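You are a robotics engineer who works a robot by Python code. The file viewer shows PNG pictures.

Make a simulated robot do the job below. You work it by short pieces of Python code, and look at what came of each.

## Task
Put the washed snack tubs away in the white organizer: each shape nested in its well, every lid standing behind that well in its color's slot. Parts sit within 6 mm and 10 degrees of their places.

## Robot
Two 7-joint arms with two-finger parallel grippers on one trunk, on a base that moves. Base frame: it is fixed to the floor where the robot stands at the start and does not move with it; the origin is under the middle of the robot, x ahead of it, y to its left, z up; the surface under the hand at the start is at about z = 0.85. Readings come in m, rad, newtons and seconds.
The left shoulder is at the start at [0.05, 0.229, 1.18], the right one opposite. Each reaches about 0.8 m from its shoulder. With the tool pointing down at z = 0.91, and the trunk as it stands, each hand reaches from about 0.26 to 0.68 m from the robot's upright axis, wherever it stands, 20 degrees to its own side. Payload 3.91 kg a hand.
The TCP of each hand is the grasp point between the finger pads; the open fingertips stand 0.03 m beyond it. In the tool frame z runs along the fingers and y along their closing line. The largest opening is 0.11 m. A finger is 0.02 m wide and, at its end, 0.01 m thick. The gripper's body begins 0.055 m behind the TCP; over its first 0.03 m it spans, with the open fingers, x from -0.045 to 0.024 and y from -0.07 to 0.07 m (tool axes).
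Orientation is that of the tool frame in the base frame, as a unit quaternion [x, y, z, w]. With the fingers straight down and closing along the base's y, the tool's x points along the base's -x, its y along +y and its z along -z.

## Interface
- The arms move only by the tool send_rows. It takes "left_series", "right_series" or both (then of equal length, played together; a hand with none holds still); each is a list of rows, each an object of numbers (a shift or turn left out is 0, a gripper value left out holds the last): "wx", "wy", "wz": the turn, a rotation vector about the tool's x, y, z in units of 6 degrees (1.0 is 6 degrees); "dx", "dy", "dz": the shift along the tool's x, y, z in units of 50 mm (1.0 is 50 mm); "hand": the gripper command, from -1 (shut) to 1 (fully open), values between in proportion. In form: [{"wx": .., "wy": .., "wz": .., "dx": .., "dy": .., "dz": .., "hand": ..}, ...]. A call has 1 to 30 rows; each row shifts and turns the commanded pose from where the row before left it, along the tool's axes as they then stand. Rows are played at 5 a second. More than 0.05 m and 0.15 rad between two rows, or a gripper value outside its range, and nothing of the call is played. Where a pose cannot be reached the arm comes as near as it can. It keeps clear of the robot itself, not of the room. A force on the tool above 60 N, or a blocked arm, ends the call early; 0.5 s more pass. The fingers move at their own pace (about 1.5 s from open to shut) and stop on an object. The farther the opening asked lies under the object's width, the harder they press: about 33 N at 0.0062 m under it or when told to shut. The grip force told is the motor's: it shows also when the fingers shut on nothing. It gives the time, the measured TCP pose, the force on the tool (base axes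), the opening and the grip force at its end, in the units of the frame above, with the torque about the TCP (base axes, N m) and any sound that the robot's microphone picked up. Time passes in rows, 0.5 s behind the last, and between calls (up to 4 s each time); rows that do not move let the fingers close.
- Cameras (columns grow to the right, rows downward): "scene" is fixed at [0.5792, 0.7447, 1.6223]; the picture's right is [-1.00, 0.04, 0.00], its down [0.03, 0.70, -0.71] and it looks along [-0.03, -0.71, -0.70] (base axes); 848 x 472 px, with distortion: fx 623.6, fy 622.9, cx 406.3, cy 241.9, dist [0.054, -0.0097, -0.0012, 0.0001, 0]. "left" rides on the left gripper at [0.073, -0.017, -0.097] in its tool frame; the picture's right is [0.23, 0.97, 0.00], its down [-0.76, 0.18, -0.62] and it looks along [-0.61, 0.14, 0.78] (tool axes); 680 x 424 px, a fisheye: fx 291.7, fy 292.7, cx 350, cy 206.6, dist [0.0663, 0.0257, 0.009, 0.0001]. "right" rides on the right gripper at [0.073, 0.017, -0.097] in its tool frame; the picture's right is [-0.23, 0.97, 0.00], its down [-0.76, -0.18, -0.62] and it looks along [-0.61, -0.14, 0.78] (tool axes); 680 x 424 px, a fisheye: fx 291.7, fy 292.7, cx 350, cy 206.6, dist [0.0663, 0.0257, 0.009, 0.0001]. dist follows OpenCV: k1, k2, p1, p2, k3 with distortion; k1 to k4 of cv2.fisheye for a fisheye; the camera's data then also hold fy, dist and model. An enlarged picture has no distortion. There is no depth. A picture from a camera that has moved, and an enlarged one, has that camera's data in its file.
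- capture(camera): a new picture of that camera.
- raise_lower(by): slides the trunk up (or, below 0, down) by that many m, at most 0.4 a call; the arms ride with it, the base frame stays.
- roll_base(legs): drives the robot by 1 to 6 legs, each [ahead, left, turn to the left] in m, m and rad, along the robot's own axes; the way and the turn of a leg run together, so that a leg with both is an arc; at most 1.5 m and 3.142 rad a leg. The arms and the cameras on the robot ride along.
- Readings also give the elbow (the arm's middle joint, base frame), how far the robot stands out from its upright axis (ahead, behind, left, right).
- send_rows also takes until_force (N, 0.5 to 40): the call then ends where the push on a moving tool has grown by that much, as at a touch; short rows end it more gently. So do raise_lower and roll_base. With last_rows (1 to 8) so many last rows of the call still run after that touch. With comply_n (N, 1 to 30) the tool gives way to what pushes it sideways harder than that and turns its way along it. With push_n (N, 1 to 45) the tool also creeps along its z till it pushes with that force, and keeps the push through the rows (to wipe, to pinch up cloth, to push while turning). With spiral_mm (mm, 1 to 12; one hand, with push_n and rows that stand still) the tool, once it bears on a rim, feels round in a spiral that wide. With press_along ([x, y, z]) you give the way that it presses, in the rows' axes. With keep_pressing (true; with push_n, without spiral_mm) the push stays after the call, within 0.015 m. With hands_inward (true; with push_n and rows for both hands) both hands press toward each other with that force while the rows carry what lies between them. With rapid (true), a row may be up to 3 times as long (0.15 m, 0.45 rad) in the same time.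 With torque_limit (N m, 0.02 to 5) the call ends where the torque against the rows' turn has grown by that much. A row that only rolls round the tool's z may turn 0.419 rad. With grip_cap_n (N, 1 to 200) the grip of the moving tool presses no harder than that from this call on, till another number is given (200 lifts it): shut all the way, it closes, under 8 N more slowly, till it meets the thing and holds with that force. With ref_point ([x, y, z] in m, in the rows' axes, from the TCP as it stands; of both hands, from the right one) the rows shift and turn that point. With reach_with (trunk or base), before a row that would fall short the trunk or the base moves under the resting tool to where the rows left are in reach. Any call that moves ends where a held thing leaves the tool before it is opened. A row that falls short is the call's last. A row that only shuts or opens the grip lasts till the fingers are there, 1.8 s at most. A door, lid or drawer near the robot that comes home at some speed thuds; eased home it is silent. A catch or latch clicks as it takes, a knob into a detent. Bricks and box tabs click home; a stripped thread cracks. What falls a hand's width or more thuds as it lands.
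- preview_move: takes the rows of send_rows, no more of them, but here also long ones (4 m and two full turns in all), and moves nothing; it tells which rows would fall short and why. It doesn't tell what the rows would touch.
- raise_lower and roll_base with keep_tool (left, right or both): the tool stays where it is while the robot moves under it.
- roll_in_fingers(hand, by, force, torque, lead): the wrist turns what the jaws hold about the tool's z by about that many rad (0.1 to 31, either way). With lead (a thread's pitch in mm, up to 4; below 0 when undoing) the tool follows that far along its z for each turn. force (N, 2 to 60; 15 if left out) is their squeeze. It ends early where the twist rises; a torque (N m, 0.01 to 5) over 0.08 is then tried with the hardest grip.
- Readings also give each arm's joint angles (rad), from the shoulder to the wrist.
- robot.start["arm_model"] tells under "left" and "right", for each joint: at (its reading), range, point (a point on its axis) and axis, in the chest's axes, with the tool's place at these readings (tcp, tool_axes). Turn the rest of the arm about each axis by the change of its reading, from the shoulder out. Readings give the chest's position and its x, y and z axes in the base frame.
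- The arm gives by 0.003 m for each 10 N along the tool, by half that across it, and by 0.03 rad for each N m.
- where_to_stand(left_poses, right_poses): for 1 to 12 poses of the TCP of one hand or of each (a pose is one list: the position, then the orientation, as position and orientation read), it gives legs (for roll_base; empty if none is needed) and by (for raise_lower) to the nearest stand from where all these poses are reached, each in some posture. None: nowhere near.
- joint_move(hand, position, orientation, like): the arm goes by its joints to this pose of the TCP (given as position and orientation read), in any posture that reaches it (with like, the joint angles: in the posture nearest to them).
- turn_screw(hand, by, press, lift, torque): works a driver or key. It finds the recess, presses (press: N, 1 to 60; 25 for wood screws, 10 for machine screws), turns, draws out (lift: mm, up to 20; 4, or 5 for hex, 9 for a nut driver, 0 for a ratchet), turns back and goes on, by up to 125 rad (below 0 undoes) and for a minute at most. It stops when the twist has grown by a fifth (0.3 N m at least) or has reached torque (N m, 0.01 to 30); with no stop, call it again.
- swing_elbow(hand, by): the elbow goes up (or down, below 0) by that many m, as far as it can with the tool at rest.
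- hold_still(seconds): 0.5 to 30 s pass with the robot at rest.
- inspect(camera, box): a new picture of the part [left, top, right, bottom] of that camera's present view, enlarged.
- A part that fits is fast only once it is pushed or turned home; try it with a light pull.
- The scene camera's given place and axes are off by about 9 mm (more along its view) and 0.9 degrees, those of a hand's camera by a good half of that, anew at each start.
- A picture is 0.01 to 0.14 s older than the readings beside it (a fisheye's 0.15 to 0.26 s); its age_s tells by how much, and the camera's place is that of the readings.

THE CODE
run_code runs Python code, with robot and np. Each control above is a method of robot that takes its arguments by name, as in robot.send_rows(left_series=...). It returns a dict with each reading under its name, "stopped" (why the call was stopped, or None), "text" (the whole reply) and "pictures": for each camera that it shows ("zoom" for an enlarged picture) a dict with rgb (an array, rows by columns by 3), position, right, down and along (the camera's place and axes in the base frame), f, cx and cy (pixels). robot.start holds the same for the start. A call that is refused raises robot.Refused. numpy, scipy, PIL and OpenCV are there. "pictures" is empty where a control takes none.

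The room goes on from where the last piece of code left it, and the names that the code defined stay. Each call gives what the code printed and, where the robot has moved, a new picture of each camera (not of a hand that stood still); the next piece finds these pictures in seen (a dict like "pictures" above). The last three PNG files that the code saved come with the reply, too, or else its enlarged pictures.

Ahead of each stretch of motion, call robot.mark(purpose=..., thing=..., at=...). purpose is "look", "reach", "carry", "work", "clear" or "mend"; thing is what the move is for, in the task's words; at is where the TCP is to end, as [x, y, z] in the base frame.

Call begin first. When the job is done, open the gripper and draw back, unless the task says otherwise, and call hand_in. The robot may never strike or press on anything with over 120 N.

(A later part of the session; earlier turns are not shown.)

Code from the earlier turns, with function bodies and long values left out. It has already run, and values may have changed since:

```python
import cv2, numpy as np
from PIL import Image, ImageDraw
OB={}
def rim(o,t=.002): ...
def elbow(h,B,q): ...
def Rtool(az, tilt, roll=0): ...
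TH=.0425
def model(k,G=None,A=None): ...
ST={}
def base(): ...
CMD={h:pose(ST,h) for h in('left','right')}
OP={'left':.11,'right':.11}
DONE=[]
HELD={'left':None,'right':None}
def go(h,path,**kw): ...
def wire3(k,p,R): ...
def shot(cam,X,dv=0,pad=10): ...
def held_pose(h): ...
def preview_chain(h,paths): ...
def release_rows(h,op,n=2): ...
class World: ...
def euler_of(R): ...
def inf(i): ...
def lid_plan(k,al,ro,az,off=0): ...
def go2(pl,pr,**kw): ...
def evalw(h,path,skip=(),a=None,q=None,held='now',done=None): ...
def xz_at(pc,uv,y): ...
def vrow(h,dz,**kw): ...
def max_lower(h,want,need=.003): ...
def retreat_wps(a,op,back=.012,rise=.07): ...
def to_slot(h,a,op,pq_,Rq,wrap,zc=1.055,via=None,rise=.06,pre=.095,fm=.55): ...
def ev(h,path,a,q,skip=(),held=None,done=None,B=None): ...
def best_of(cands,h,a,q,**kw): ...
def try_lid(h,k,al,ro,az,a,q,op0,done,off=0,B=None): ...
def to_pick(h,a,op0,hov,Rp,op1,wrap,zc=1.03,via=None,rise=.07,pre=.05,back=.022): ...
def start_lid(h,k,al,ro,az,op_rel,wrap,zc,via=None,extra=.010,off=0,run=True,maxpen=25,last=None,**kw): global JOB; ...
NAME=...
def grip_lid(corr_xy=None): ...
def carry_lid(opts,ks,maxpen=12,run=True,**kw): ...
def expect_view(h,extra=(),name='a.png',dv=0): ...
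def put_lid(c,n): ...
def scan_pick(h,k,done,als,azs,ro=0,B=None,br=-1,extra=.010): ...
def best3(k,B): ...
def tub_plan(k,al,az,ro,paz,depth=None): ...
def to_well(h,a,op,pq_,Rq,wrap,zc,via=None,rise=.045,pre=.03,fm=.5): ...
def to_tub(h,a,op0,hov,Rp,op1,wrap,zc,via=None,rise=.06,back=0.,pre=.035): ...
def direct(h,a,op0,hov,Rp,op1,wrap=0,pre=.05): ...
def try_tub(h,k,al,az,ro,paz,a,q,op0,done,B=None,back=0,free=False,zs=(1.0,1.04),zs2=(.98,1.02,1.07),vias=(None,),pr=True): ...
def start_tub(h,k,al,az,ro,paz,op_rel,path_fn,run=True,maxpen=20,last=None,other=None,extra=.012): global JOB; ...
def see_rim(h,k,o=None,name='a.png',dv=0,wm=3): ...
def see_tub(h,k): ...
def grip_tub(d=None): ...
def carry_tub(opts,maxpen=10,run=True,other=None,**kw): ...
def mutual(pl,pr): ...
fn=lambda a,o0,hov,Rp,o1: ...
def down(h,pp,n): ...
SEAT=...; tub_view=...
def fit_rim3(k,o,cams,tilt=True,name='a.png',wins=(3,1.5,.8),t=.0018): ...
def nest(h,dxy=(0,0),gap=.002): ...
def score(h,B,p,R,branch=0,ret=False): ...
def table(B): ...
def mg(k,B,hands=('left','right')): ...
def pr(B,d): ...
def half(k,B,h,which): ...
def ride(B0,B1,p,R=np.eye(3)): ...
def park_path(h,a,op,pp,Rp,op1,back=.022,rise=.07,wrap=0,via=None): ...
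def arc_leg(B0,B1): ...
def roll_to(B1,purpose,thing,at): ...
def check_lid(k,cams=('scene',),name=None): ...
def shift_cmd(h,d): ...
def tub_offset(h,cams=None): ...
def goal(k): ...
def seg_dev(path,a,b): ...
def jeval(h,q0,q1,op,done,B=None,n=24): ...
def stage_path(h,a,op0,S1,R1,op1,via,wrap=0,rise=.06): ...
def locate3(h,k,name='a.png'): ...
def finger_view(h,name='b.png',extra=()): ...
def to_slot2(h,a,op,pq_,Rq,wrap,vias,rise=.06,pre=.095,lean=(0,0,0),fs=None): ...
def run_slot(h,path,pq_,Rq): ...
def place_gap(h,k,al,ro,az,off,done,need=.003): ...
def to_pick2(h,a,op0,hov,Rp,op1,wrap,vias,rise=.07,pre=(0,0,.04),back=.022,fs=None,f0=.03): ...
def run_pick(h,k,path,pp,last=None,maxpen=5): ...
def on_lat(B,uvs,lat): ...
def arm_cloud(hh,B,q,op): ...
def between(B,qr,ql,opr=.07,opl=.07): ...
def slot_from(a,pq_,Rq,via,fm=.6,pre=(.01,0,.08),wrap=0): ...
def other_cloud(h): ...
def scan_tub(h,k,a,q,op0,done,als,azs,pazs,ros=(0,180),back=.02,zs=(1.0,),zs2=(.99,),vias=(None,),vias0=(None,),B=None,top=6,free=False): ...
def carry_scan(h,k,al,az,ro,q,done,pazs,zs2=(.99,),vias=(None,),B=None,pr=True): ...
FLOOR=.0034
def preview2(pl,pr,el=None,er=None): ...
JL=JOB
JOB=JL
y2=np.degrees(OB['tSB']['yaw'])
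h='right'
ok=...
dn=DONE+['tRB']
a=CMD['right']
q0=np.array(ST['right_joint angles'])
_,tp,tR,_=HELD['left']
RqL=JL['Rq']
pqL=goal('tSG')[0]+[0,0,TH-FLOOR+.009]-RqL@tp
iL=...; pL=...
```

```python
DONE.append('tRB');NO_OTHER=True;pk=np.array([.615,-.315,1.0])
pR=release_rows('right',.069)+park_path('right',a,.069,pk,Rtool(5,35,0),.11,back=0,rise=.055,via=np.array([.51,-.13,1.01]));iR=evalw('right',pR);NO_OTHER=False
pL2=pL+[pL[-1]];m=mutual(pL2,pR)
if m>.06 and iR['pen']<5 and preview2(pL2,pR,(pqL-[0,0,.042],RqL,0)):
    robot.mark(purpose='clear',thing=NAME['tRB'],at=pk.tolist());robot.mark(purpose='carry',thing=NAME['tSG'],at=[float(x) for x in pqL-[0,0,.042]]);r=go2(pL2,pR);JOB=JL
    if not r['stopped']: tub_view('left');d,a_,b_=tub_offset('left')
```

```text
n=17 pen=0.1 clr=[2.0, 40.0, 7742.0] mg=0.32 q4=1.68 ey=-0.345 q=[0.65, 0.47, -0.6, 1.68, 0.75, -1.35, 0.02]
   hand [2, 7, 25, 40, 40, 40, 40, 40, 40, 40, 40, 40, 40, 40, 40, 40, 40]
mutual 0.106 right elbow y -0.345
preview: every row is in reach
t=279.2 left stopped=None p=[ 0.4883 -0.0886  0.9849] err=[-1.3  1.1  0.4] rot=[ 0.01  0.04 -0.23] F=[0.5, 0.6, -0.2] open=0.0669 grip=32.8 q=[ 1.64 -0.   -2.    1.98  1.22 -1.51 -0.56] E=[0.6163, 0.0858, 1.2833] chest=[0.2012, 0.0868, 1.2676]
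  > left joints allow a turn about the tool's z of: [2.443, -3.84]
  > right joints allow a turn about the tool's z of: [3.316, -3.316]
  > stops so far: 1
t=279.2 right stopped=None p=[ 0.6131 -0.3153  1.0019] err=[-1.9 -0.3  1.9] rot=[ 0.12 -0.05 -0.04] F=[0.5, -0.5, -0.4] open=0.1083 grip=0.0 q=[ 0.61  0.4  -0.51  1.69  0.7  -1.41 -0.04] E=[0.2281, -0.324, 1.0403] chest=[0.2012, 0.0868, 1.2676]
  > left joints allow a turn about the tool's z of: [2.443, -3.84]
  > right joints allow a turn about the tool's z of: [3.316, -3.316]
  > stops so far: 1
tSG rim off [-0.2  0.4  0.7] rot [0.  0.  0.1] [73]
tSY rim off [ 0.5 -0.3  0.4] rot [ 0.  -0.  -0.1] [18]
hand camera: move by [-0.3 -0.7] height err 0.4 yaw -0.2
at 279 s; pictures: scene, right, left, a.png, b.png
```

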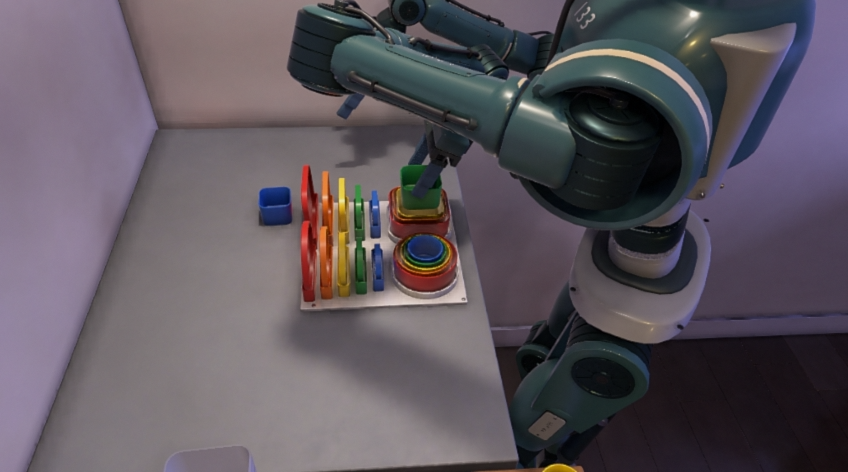

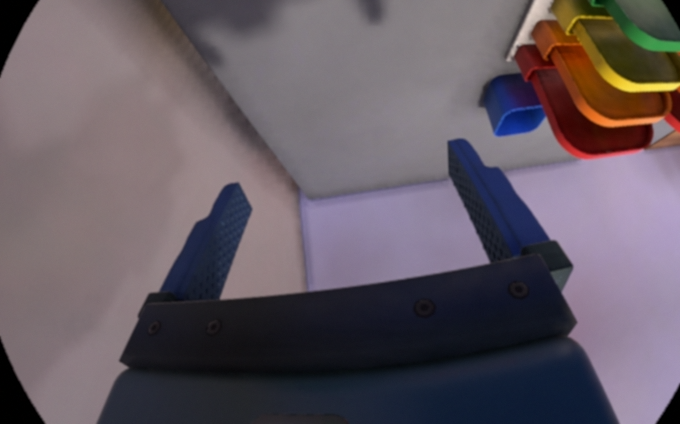

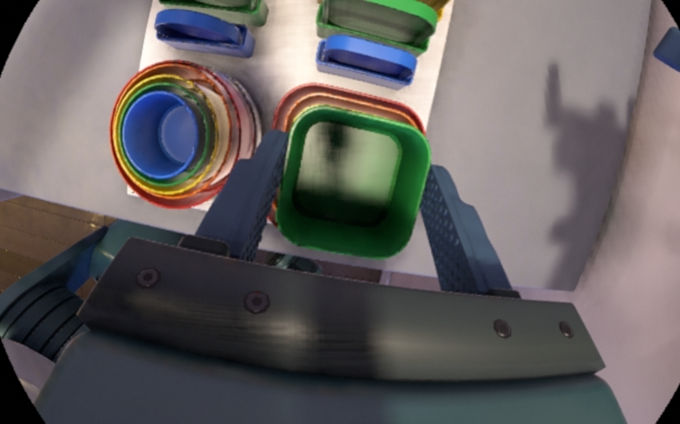

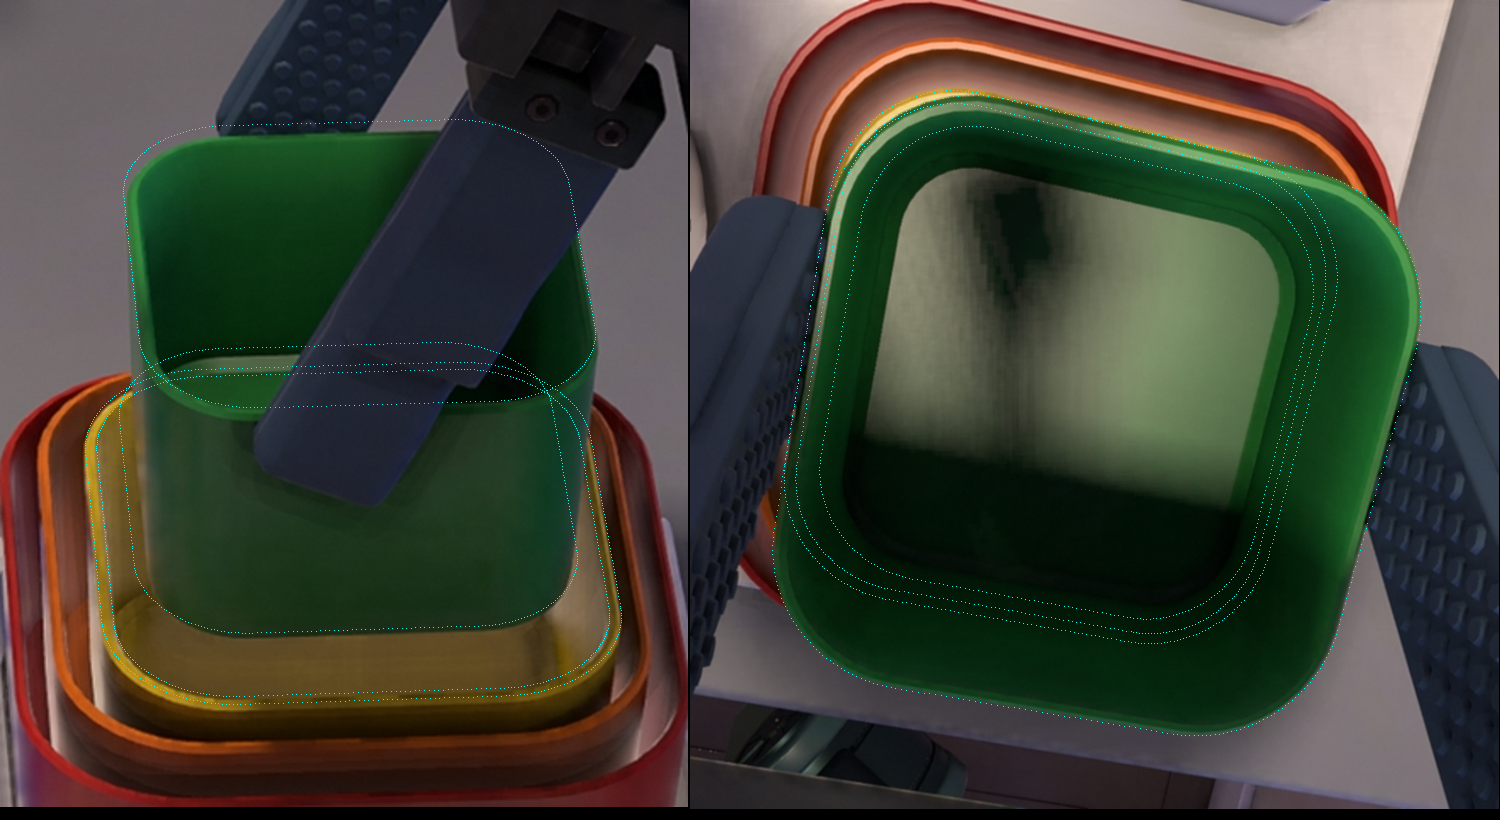

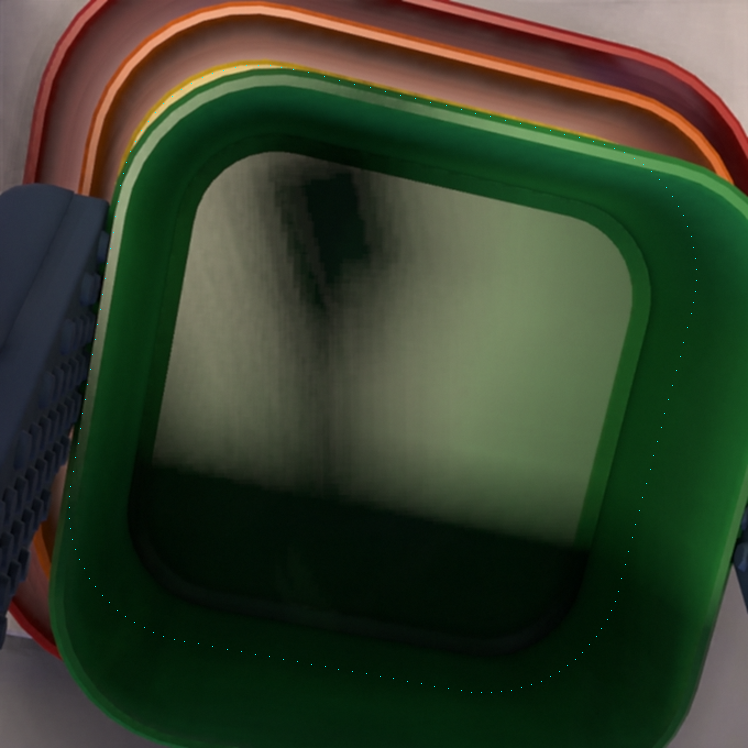

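```python
h='left';r=nest(h,(-.0001,-.0005));tub_view(h)
HELD[h]=None;dn=DONE+['tSG'];aL=CMD[h];qL=np.array(ST['left_joint angles'])
for al,az,ro in((0,y2,180),(10,y2,180),(0,y2+180,0),(10,y2-90,180),(20,y2-90,180),(10,y2+90,180),(20,y2-90,0)):
    pp,Rp,*_=tub_plan('tSB',al,az,ro,0);W=World(h,['tSB'],dn);print(al,round(az),ro,'score',round(score(h,base(),pp,Rp,-1),2),'clr',round(W.clr(pp,Rp,.068)[0]*1000))
o2=scan_tub(h,'tSB',aL,qL,.08,dn,(0,10,20),(y2,y2-90),(0,-90,90),ros=(180,),back=0,zs=(1.06,1.08),zs2=(1.07,1.085),top=5)
```

```text
lower 0.0409
t=281.4 left stopped=None p=[ 0.488  -0.0895  0.9432] err=[-1.5  0.7 -0.4] rot=[ 0.04  0.04 -0.34] F=[1.1, 0.5, 0.3] open=0.0669 grip=33.2 q=[ 1.56 -0.04 -2.08  1.92  1.13 -1.47 -0.54] E=[0.6121, 0.08, 1.2566] chest=[0.2012, 0.0867, 1.2676]
  > left joints allow a turn about the tool's z of: [2.618, -4.014]
  > stops so far: 1
0 5 180 score 0.52 clr 16
10 5 180 score 0.61 clr 7
0 185 0 score 0.52 clr 16
10 -85 180 score 0.36 clr 2
20 -85 180 score 0.36 clr 2
10 95 180 score 0.23 clr 4
20 -85 0 score 0.82 clr 2
84.5 tSB left (0, np.float64(4.7), 180, 0) 
      n=14 pen=0.0 clr=[5.0, 40.0, 89.0] mg=0.37 q4=0.92 ey=0.081 q=[1.42, 0.19, -1.81, 0.92, 1.61, -1.26, -1.8] opt=(0, 1.08, None) 
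      n=14 pen=73.3 clr=[20.0, 1.0, 100.0] mg=0.55 q4=0.89 ey=0.138 q=[1.58, 0.23, -1.87, 1.91, 1.47, -1.29, -0.91] opt=(0, 1.085, None)
85.0 tSB left (10, np.float64(4.7), 180, 0) 
      n=13 pen=0.1 clr=[5.0, 40.0, 88.0] mg=0.37 q4=1.07 ey=0.081 q=[1.46, 0.2, -1.9, 1.07, 1.46, -1.2, -1.6] opt=(0, 1.06, None) 
      n=14 pen=74.1 clr=[11.0, 1.0, 99.0] mg=0.55 q4=1.04 ey=0.127 q=[1.63, 0.15, -1.93, 1.95, 1.36, -1.35, -0.76] opt=(0, 1.085, None)
87.8 tSB left (0, np.float64(4.7), 180, -90) 
      n=14 pen=0.0 clr=[5.0, 40.0, 89.0] mg=0.37 q4=0.92 ey=0.081 q=[1.42, 0.19, -1.81, 0.92, 1.61, -1.26, -1.8] opt=(0, 1.08, None) 
      n=18 pen=75.0 clr=[20.0, 2.0, 76.0] mg=0.52 q4=0.89 ey=0.138 q=[1.54, 0.24, -1.84, 1.91, 1.45, -1.32, -2.48] opt=(0, 1.085, None)
88.0 tSB left (10, np.float64(4.7), 180, -90) 
      n=13 pen=0.1 clr=[5.0, 40.0, 88.0] mg=0.37 q4=1.07 ey=0.081 q=[1.46, 0.2, -1.9, 1.07, 1.46, -1.2, -1.6] opt=(0, 1.06, None) 
      n=18 pen=75.5 clr=[11.0, 2.0, 99.0] mg=0.46 q4=1.04 ey=0.142 q=[1.58, 0.32, -1.9, 2.03, 1.31, -1.14, -2.4] opt=(0, 1.085, None)
95.6 tSB left (10, np.float64(4.7), 180, 90) 
      n=13 pen=0.1 clr=[5.0, 40.0, 88.0] mg=0.37 q4=1.07 ey=0.081 q=[1.46, 0.2, -1.9, 1.07, 1.46, -1.2, -1.6] opt=(0, 1.06, None) 
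      n=17 pen=83.5 clr=[11.0, 1.0, 96.0] mg=0.45 q4=1.04 ey=0.122 q=[1.61, 0.13, -1.9, 1.78, 1.64, -1.39, 0.59] opt=(0, 1.085, None)
at 281 s; pictures: scene, left, a.png
```

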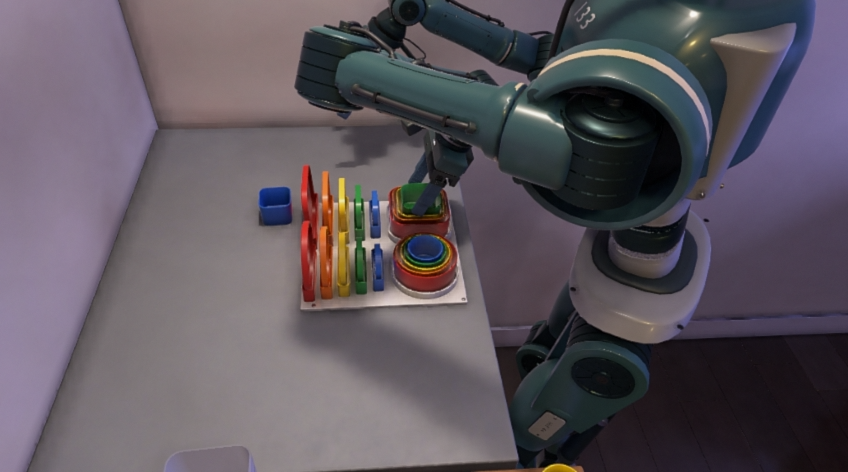

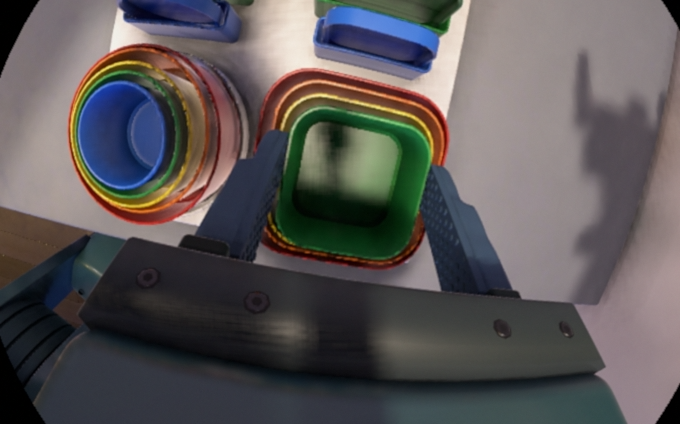

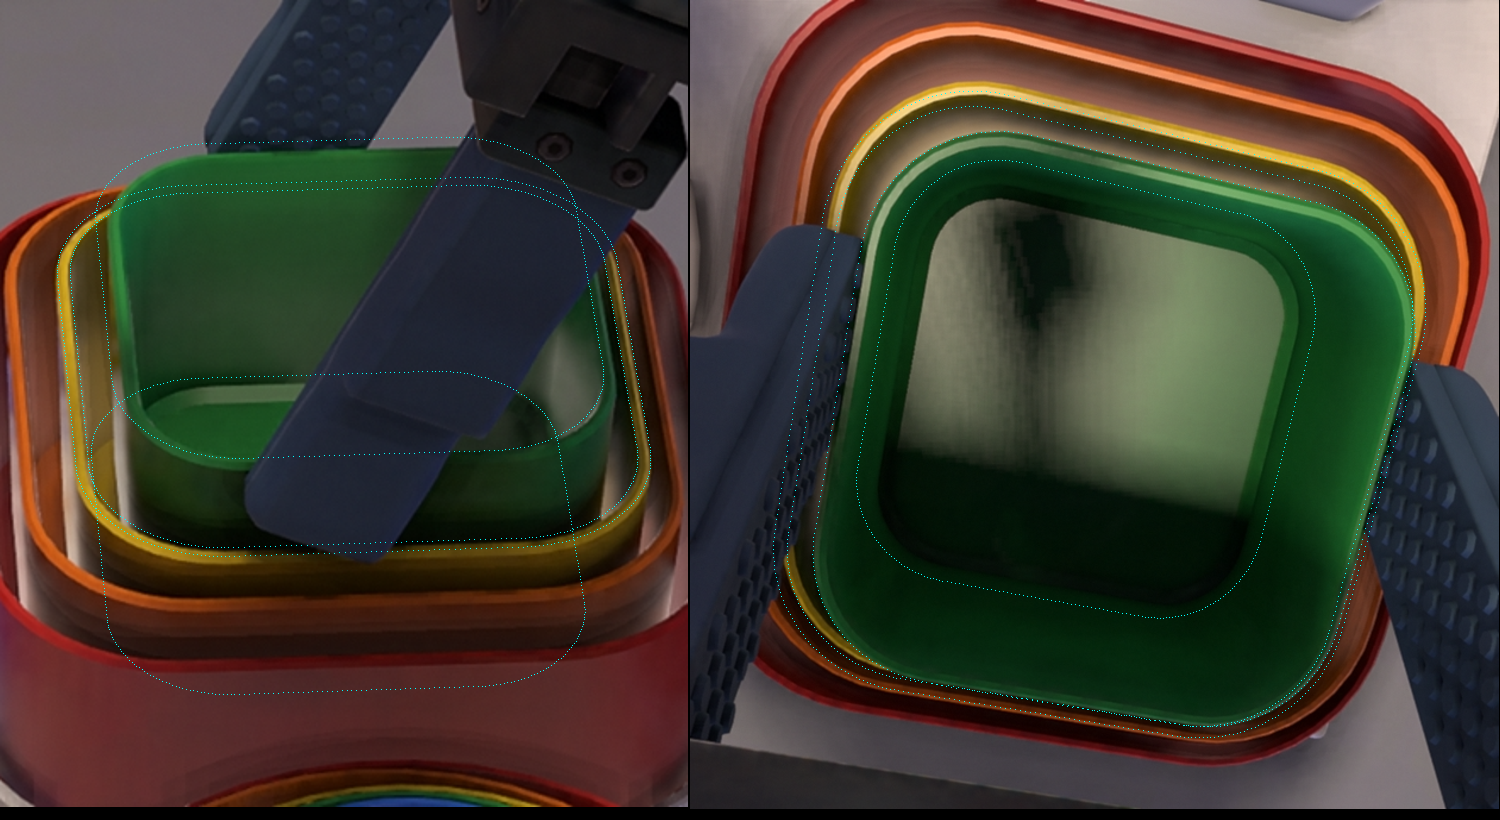

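```python
DONE.append('tSG');SEAT['tSG']['x']-=.0013
start_tub(h,'tSB',0,y2,180,0,.079,lambda a,op0,hov,Rp,op1:to_tub(h,a,op0,hov,Rp,op1,0,1.06,rise=.06,pre=.08),last=NAME['tSG'],maxpen=5);JL=JOB
x=fit_rim3('tSG',SEAT['tSG'],[('scene',0)],tilt=False,name='b.png')
```

```text
n=15 pen=0.1 clr=[2.0, 40.0, 88.0] mg=0.37 q4=0.92 ey=0.081 q=[1.42, 0.19, -1.82, 0.92, 1.62, -1.26, -1.8]
   hand [2, 6, 26, 40, 40, 40, 40, 40, 40, 40, 36, 40, 39, 20, 13]
preview: every row is in reach 
t=285.0 left stopped=None p=[ 0.7442 -0.1264  0.9351] err=[-2.8 -0.1 -0.5] rot=[ 0.23  0.01 -0.32] F=[0.5, 0.2, 0.9] open=0.0682 grip=0.1 q=[ 1.41  0.19 -1.81  0.92  1.61 -1.26 -1.79] E=[0.6406, 0.1394, 1.2138] chest=[0.2012, 0.0868, 1.2676]
  > left joints allow a turn about the tool's z of: [1.222, -4.712]
  > stops so far: 1
tSB left rim d [3.7 1.7 0.8] yaw 5.5 n 58 med 0.15
tSG rim off [-1.1 -2.2 -1.7] rot [-0. -0. -0.] [124]
at 285 s; pictures: scene, left, a.png, b.png
```

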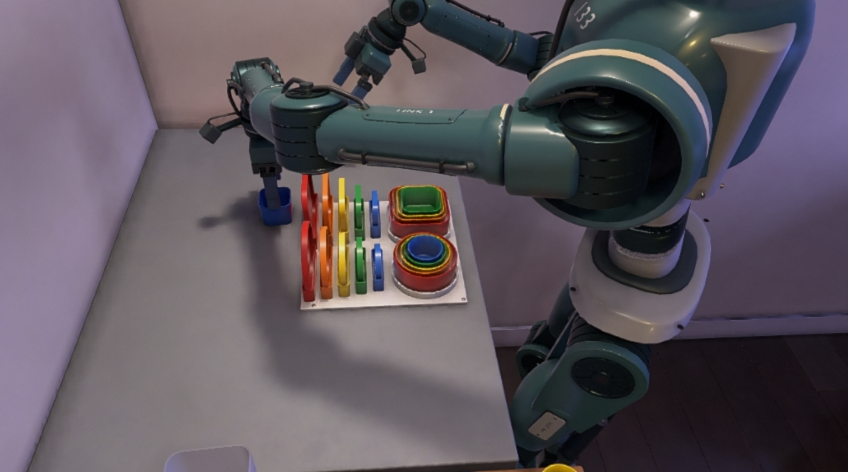

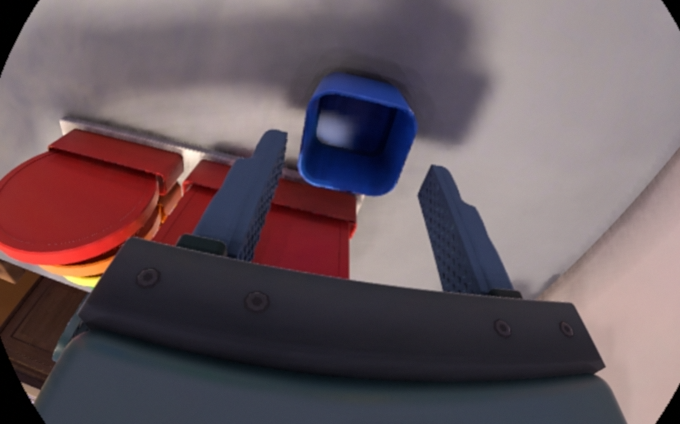

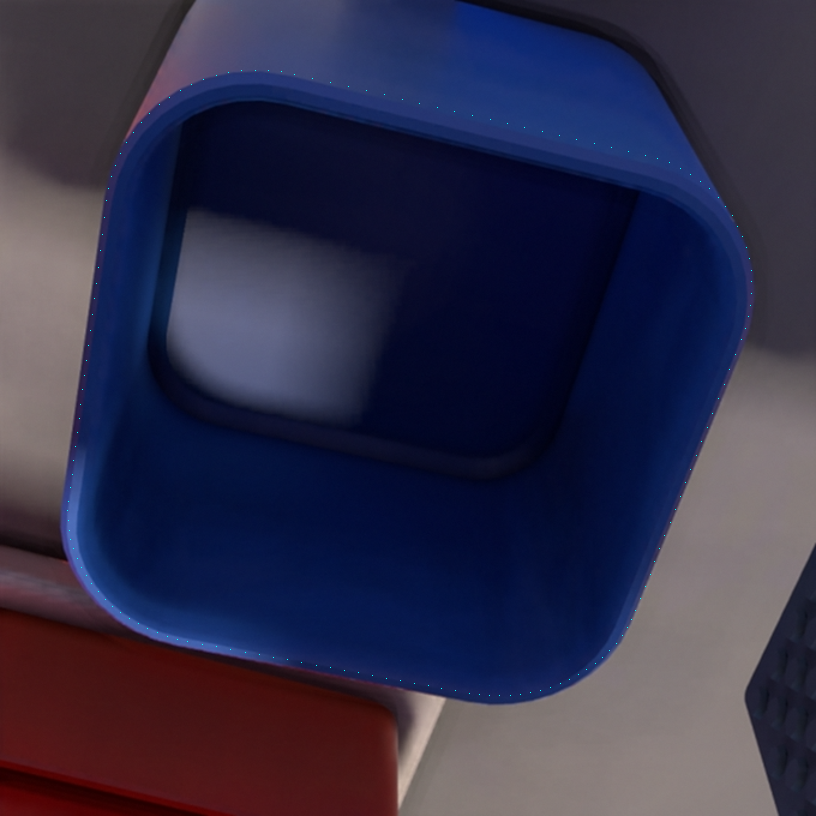

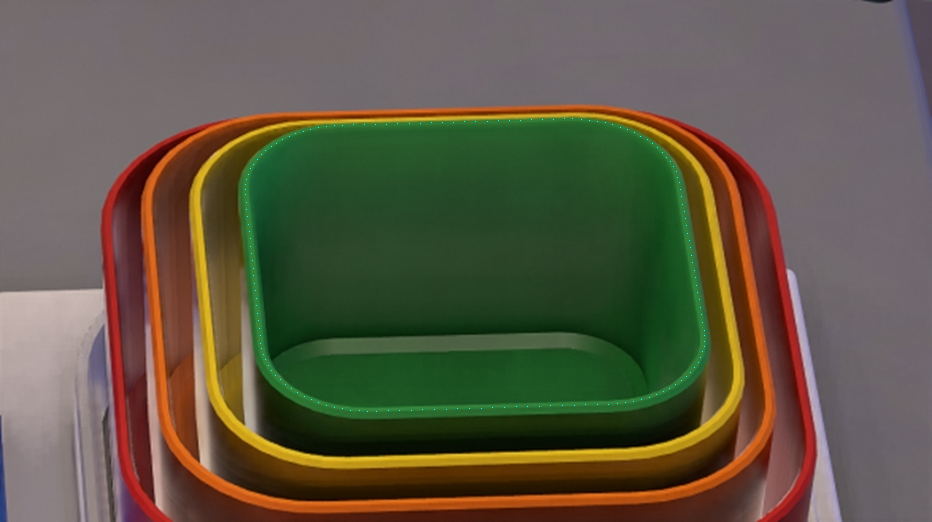

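```python
SEAT['tSG']['x']-=.0011;shift_cmd(h,[-2.9,-1.1,0]);ok=grip_tub(np.zeros(3));print(ok)
if ok:
    k='tSB';pl,Rl=held_pose('left');fit_rim3(k,dict(model(k),x=pl[0],y=pl[1],z=pl[2],yaw=np.arctan2(Rl[1,0],Rl[0,0])),[('left',0)],tilt=False,name='b.png')
    ok=carry_tub([(0,zc,None) for zc in(1.06,1.07)],maxpen=5,rise=.125,pre=.05)
    if ok: tub_view('left')
```

```text
t=286.4 left stopped=None p=[ 0.7471 -0.1238  0.9147] err=[ 0.1  2.5 -0.9] rot=[ 0.23  0.01 -0.32] F=[-0.1, 0.0, 0.6] open=0.0682 grip=0.0 q=[ 1.37  0.17 -1.81  0.87  1.6  -1.24 -1.82] E=[0.6368, 0.135, 1.202] chest=[0.2012, 0.0867, 1.2676]
  > left joints allow a turn about the tool's z of: [1.047, -4.712]
  > stops so far: 1
t=287.4 left stopped=None p=[ 0.7484 -0.1242  0.9152] err=[ 1.4  2.1 -0.4] rot=[ 0.23  0.01 -0.32] F=[0.4, 0.5, 0.9] open=0.0545 grip=32.3 q=[ 1.37  0.17 -1.81  0.86  1.6  -1.24 -1.83] E=[0.6368, 0.1366, 1.2025] chest=[0.2012, 0.0868, 1.2676]
  > left joints allow a turn about the tool's z of: [1.047, -4.712]
  > stops so far: 1
True
tSB rim off [-2.3  0.6  1.8] rot [0.  0.  0.1] [82]
n=15 pen=2.7 clr=[20.0, 4.0, 98.0] mg=0.56 q4=0.89 ey=0.138 q=[1.56, 0.24, -1.86, 1.91, 1.46, -1.3, -0.91] opt=(0, 1.07, None)
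preview: every row is in reach 
t=290.8 left stopped=None p=[ 0.4936 -0.0866  0.9865] err=[ 1.   3.1 -1. ] rot=[ 0.    0.   -0.01] F=[-0.1, 0.5, -0.3] open=0.0545 grip=33.2 q=[ 1.57  0.24 -1.87  1.92  1.46 -1.29 -0.91] E=[0.6525, 0.1546, 1.2619] chest=[0.202, 0.0862, 1.2676]
  > left joints allow a turn about the tool's z of: [2.094, -4.189]
  > stops so far: 1
at 291 s; pictures: scene, left, b.png, a.png
```

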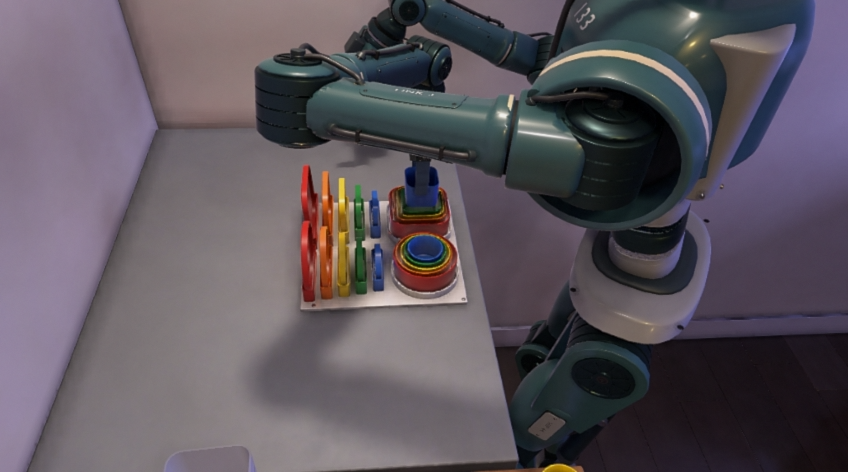

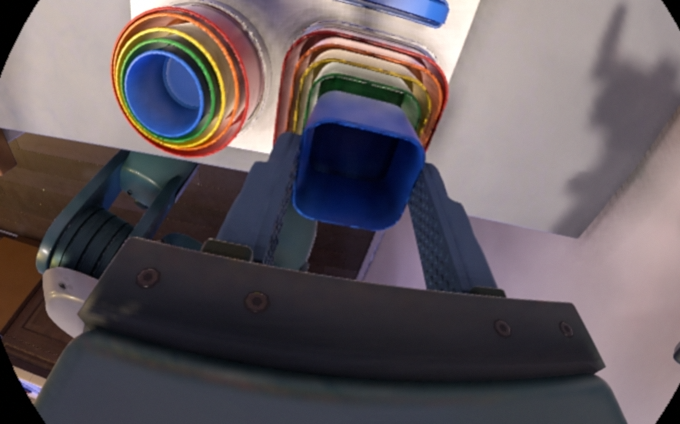

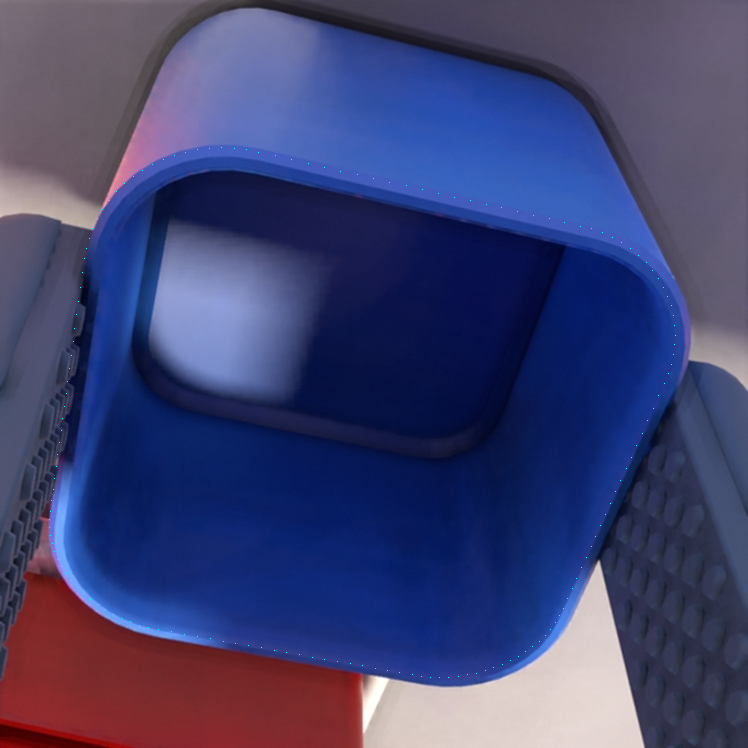

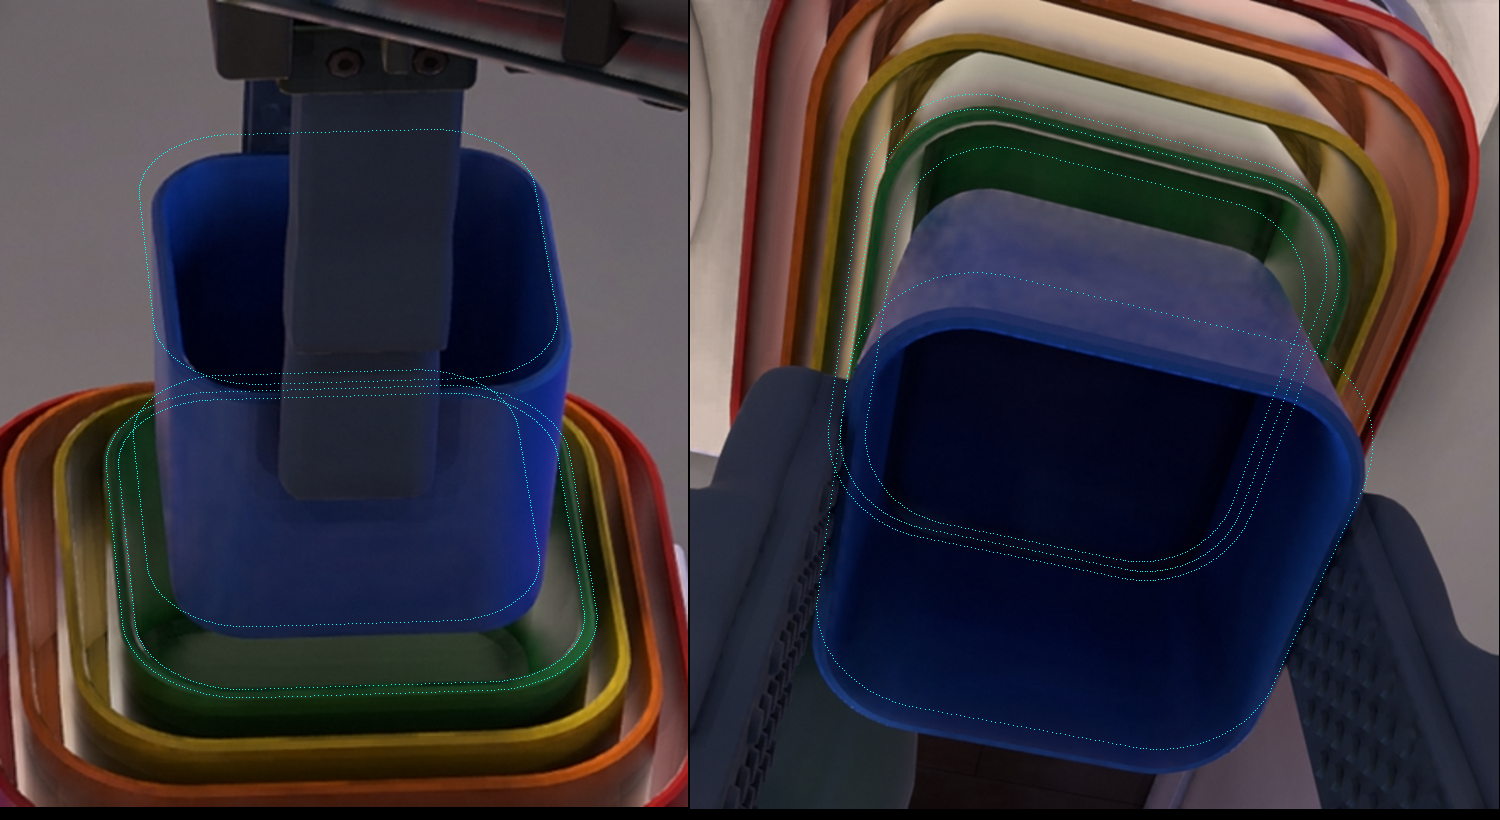

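```python
shift_cmd(h,[.5,2.3,-.9]);r=nest(h,(0.0,-.0023));tub_view(h)
HELD[h]=None;dn=DONE+['tSB'];aL=CMD[h];qL=np.array(ST['left_joint angles'])
for pk,Rk in(((.56,.17,1.08),Rtool(0,0,170)),((.62,.24,1.07),Rtool(0,0,160)),((.70,.22,1.07),Rtool(0,10,170)),((.56,.26,1.08),Rtool(0,0,150))):
    p1=release_rows(h,.069)+park_path(h,aL,.069,pk,Rk,.11,back=0,rise=.06);pen,i=ev(h,p1,aL,qL,done=dn);print(pk,inf(i),elbow(h,base(),i['q']).round(2))
```

```text
lower 0.041
t=293.1 left stopped=None p=[ 0.4928 -0.0889  0.9462] err=[-0.3  0.8  0.6] rot=[ 0.    0.   -0.13] F=[-0.5, -0.4, -0.2] open=0.0545 grip=32.8 q=[ 1.49  0.21 -1.93  1.86  1.38 -1.23 -0.92] E=[0.6461, 0.1488, 1.2388] chest=[0.2016, 0.0851, 1.2726]
  > left joints allow a turn about the tool's z of: [2.094, -4.014]
  > stops so far: 1
(0.56, 0.17, 1.08) n=12 pen=44.7 clr=[2.0, 40.0, 117.0] mg=0.0 q4=1.86 ey=0.147 q=[1.86, 1.32, -1.89, 2.51, 1.59, -1.49, -1.26] [0.59 0.47 1.29]
(0.62, 0.24, 1.07) n=14 pen=3.8 clr=[2.0, 40.0, 117.0] mg=0.09 q4=1.86 ey=0.147 q=[1.89, 1.62, -1.93, 2.39, 1.53, -1.55, -1.49] [0.52 0.52 1.27]
(0.7, 0.22, 1.07) n=14 pen=0.1 clr=[2.0, 40.0, 117.0] mg=0.22 q4=1.86 ey=0.147 q=[1.91, 1.47, -1.98, 2.21, 1.39, -1.44, -1.69] [0.56 0.5  1.28]
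(0.56, 0.26, 1.08) n=14 pen=330.3 clr=[2.0, 40.0, 117.0] mg=0.0 q4=1.86 ey=0.147 q=[1.73, 1.75, -1.73, 2.51, 1.59, -1.6, -1.33] [0.48 0.54 1.26]
at 293 s; pictures: scene, left, a.png
```

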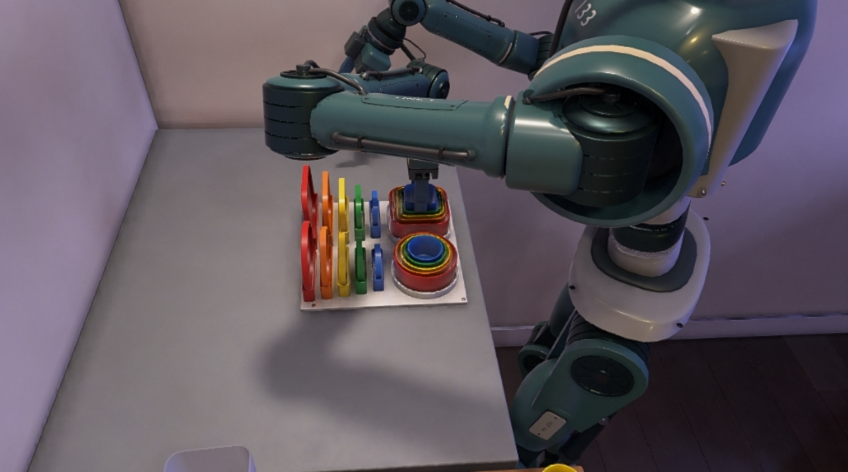

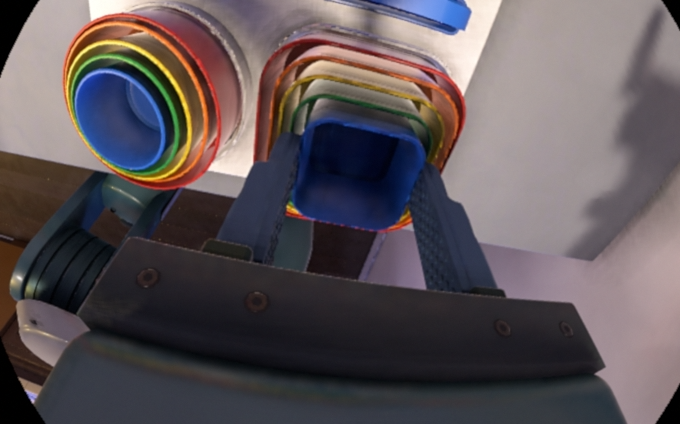

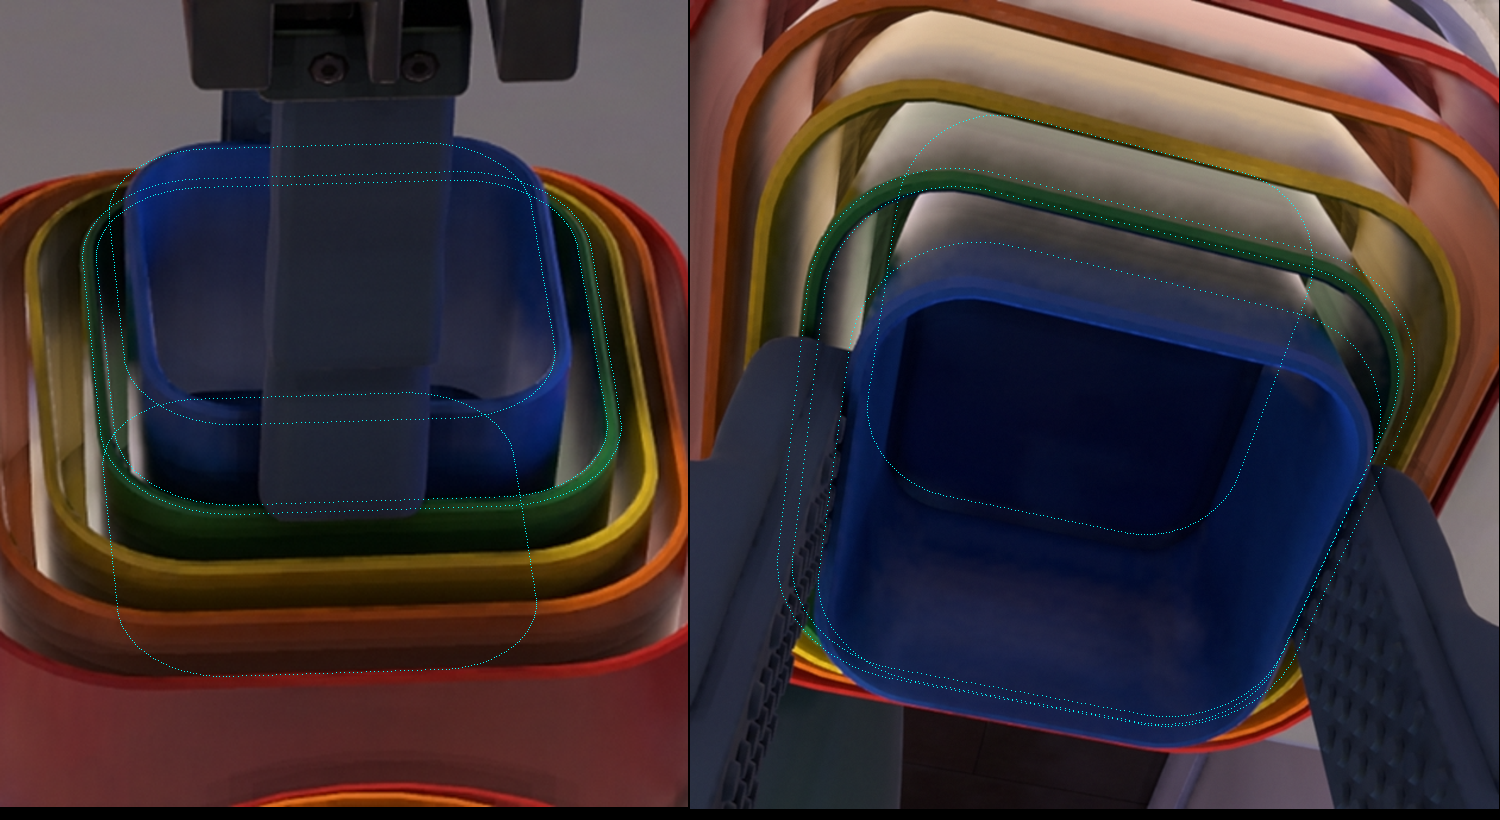

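```python
cands=[]
for pk,Rk in(((.56,-.03,1.11),Rtool(0,15,180)),((.60,0,1.11),Rtool(0,15,180)),((.62,.02,1.12),Rtool(0,10,180)),((.60,-.03,1.12),Rtool(0,20,180)),((.55,-.05,1.12),Rtool(0,5,180))):
    p1=release_rows(h,.069)+park_path(h,aL,.069,pk,Rk,.11,back=0,rise=.06);pen,i=ev(h,p1,aL,qL,done=dn);print(pk,inf(i),elbow(h,base(),i['q']).round(2));cands.append((pk,p1))
```

```text
(0.56, -0.03, 1.11) n=9 pen=0.1 clr=[2.0, 40.0, 117.0] mg=0.36 q4=1.86 ey=0.147 q=[1.87, 0.47, -1.79, 2.15, 1.54, -1.51, -0.95] [0.66 0.23 1.35]
(0.6, 0, 1.11) n=10 pen=0.1 clr=[2.0, 40.0, 117.0] mg=0.35 q4=1.86 ey=0.147 q=[1.88, 0.62, -1.83, 2.16, 1.51, -1.49, -1.09] [0.66 0.27 1.35]
(0.62, 0.02, 1.12) n=10 pen=0.1 clr=[2.0, 40.0, 117.0] mg=0.38 q4=1.86 ey=0.147 q=[1.88, 0.74, -1.8, 2.13, 1.59, -1.49, -1.25] [0.66 0.31 1.34]
(0.6, -0.03, 1.12) n=9 pen=0.1 clr=[2.0, 40.0, 117.0] mg=0.41 q4=1.86 ey=0.147 q=[1.9, 0.5, -1.82, 2.1, 1.48, -1.52, -1.03] [0.66 0.24 1.36]
(0.55, -0.05, 1.12) n=9 pen=0.1 clr=[2.0, 40.0, 116.0] mg=0.48 q4=1.86 ey=0.147 q=[1.82, 0.46, -1.71, 2.03, 1.69, -1.49, -1.06] [0.66 0.22 1.34]
at 293 s; pictures: none, as the robot has not moved
```

```python
DONE.append('tSB');pk,p1=cands[3];p1=p1+[p1[-1]]
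if preview_chain(h,[p1]):
    robot.mark(purpose='clear',thing=NAME['tSB'],at=list(pk));r=go(h,p1)
r=robot.inspect(camera='scene',box=[285,160,475,312]);Image.fromarray(r['pictures']['zoom']['rgb']).resize((1696,950),Image.LANCZOS).save('a.png')
X=np.vstack([np.vstack(wire3(k,*goal(k))) for k in OB]);z=shot('left',X,pad=5);Image.fromarray(z['rgb']).resize((1200,1200),Image.LANCZOS).save('b.png')
```

```text
preview: every row is in reach 
t=295.6 left stopped=None p=[ 0.6018 -0.0302  1.1203] err=[ 1.8 -0.2  0.3] rot=[ 0.11 -0.04  0.02] F=[1.7, 0.3, 0.3] open=0.1076 grip=0.2 q=[ 1.92  0.5  -1.83  2.09  1.49 -1.52 -1.04] E=[0.6586, 0.2393, 1.362] chest=[0.2012, 0.0857, 1.2695]
  > left joints allow a turn about the tool's z of: [1.92, -4.014]
  > stops so far: 1
at 296 s; pictures: scene, left, a.png, b.png
```

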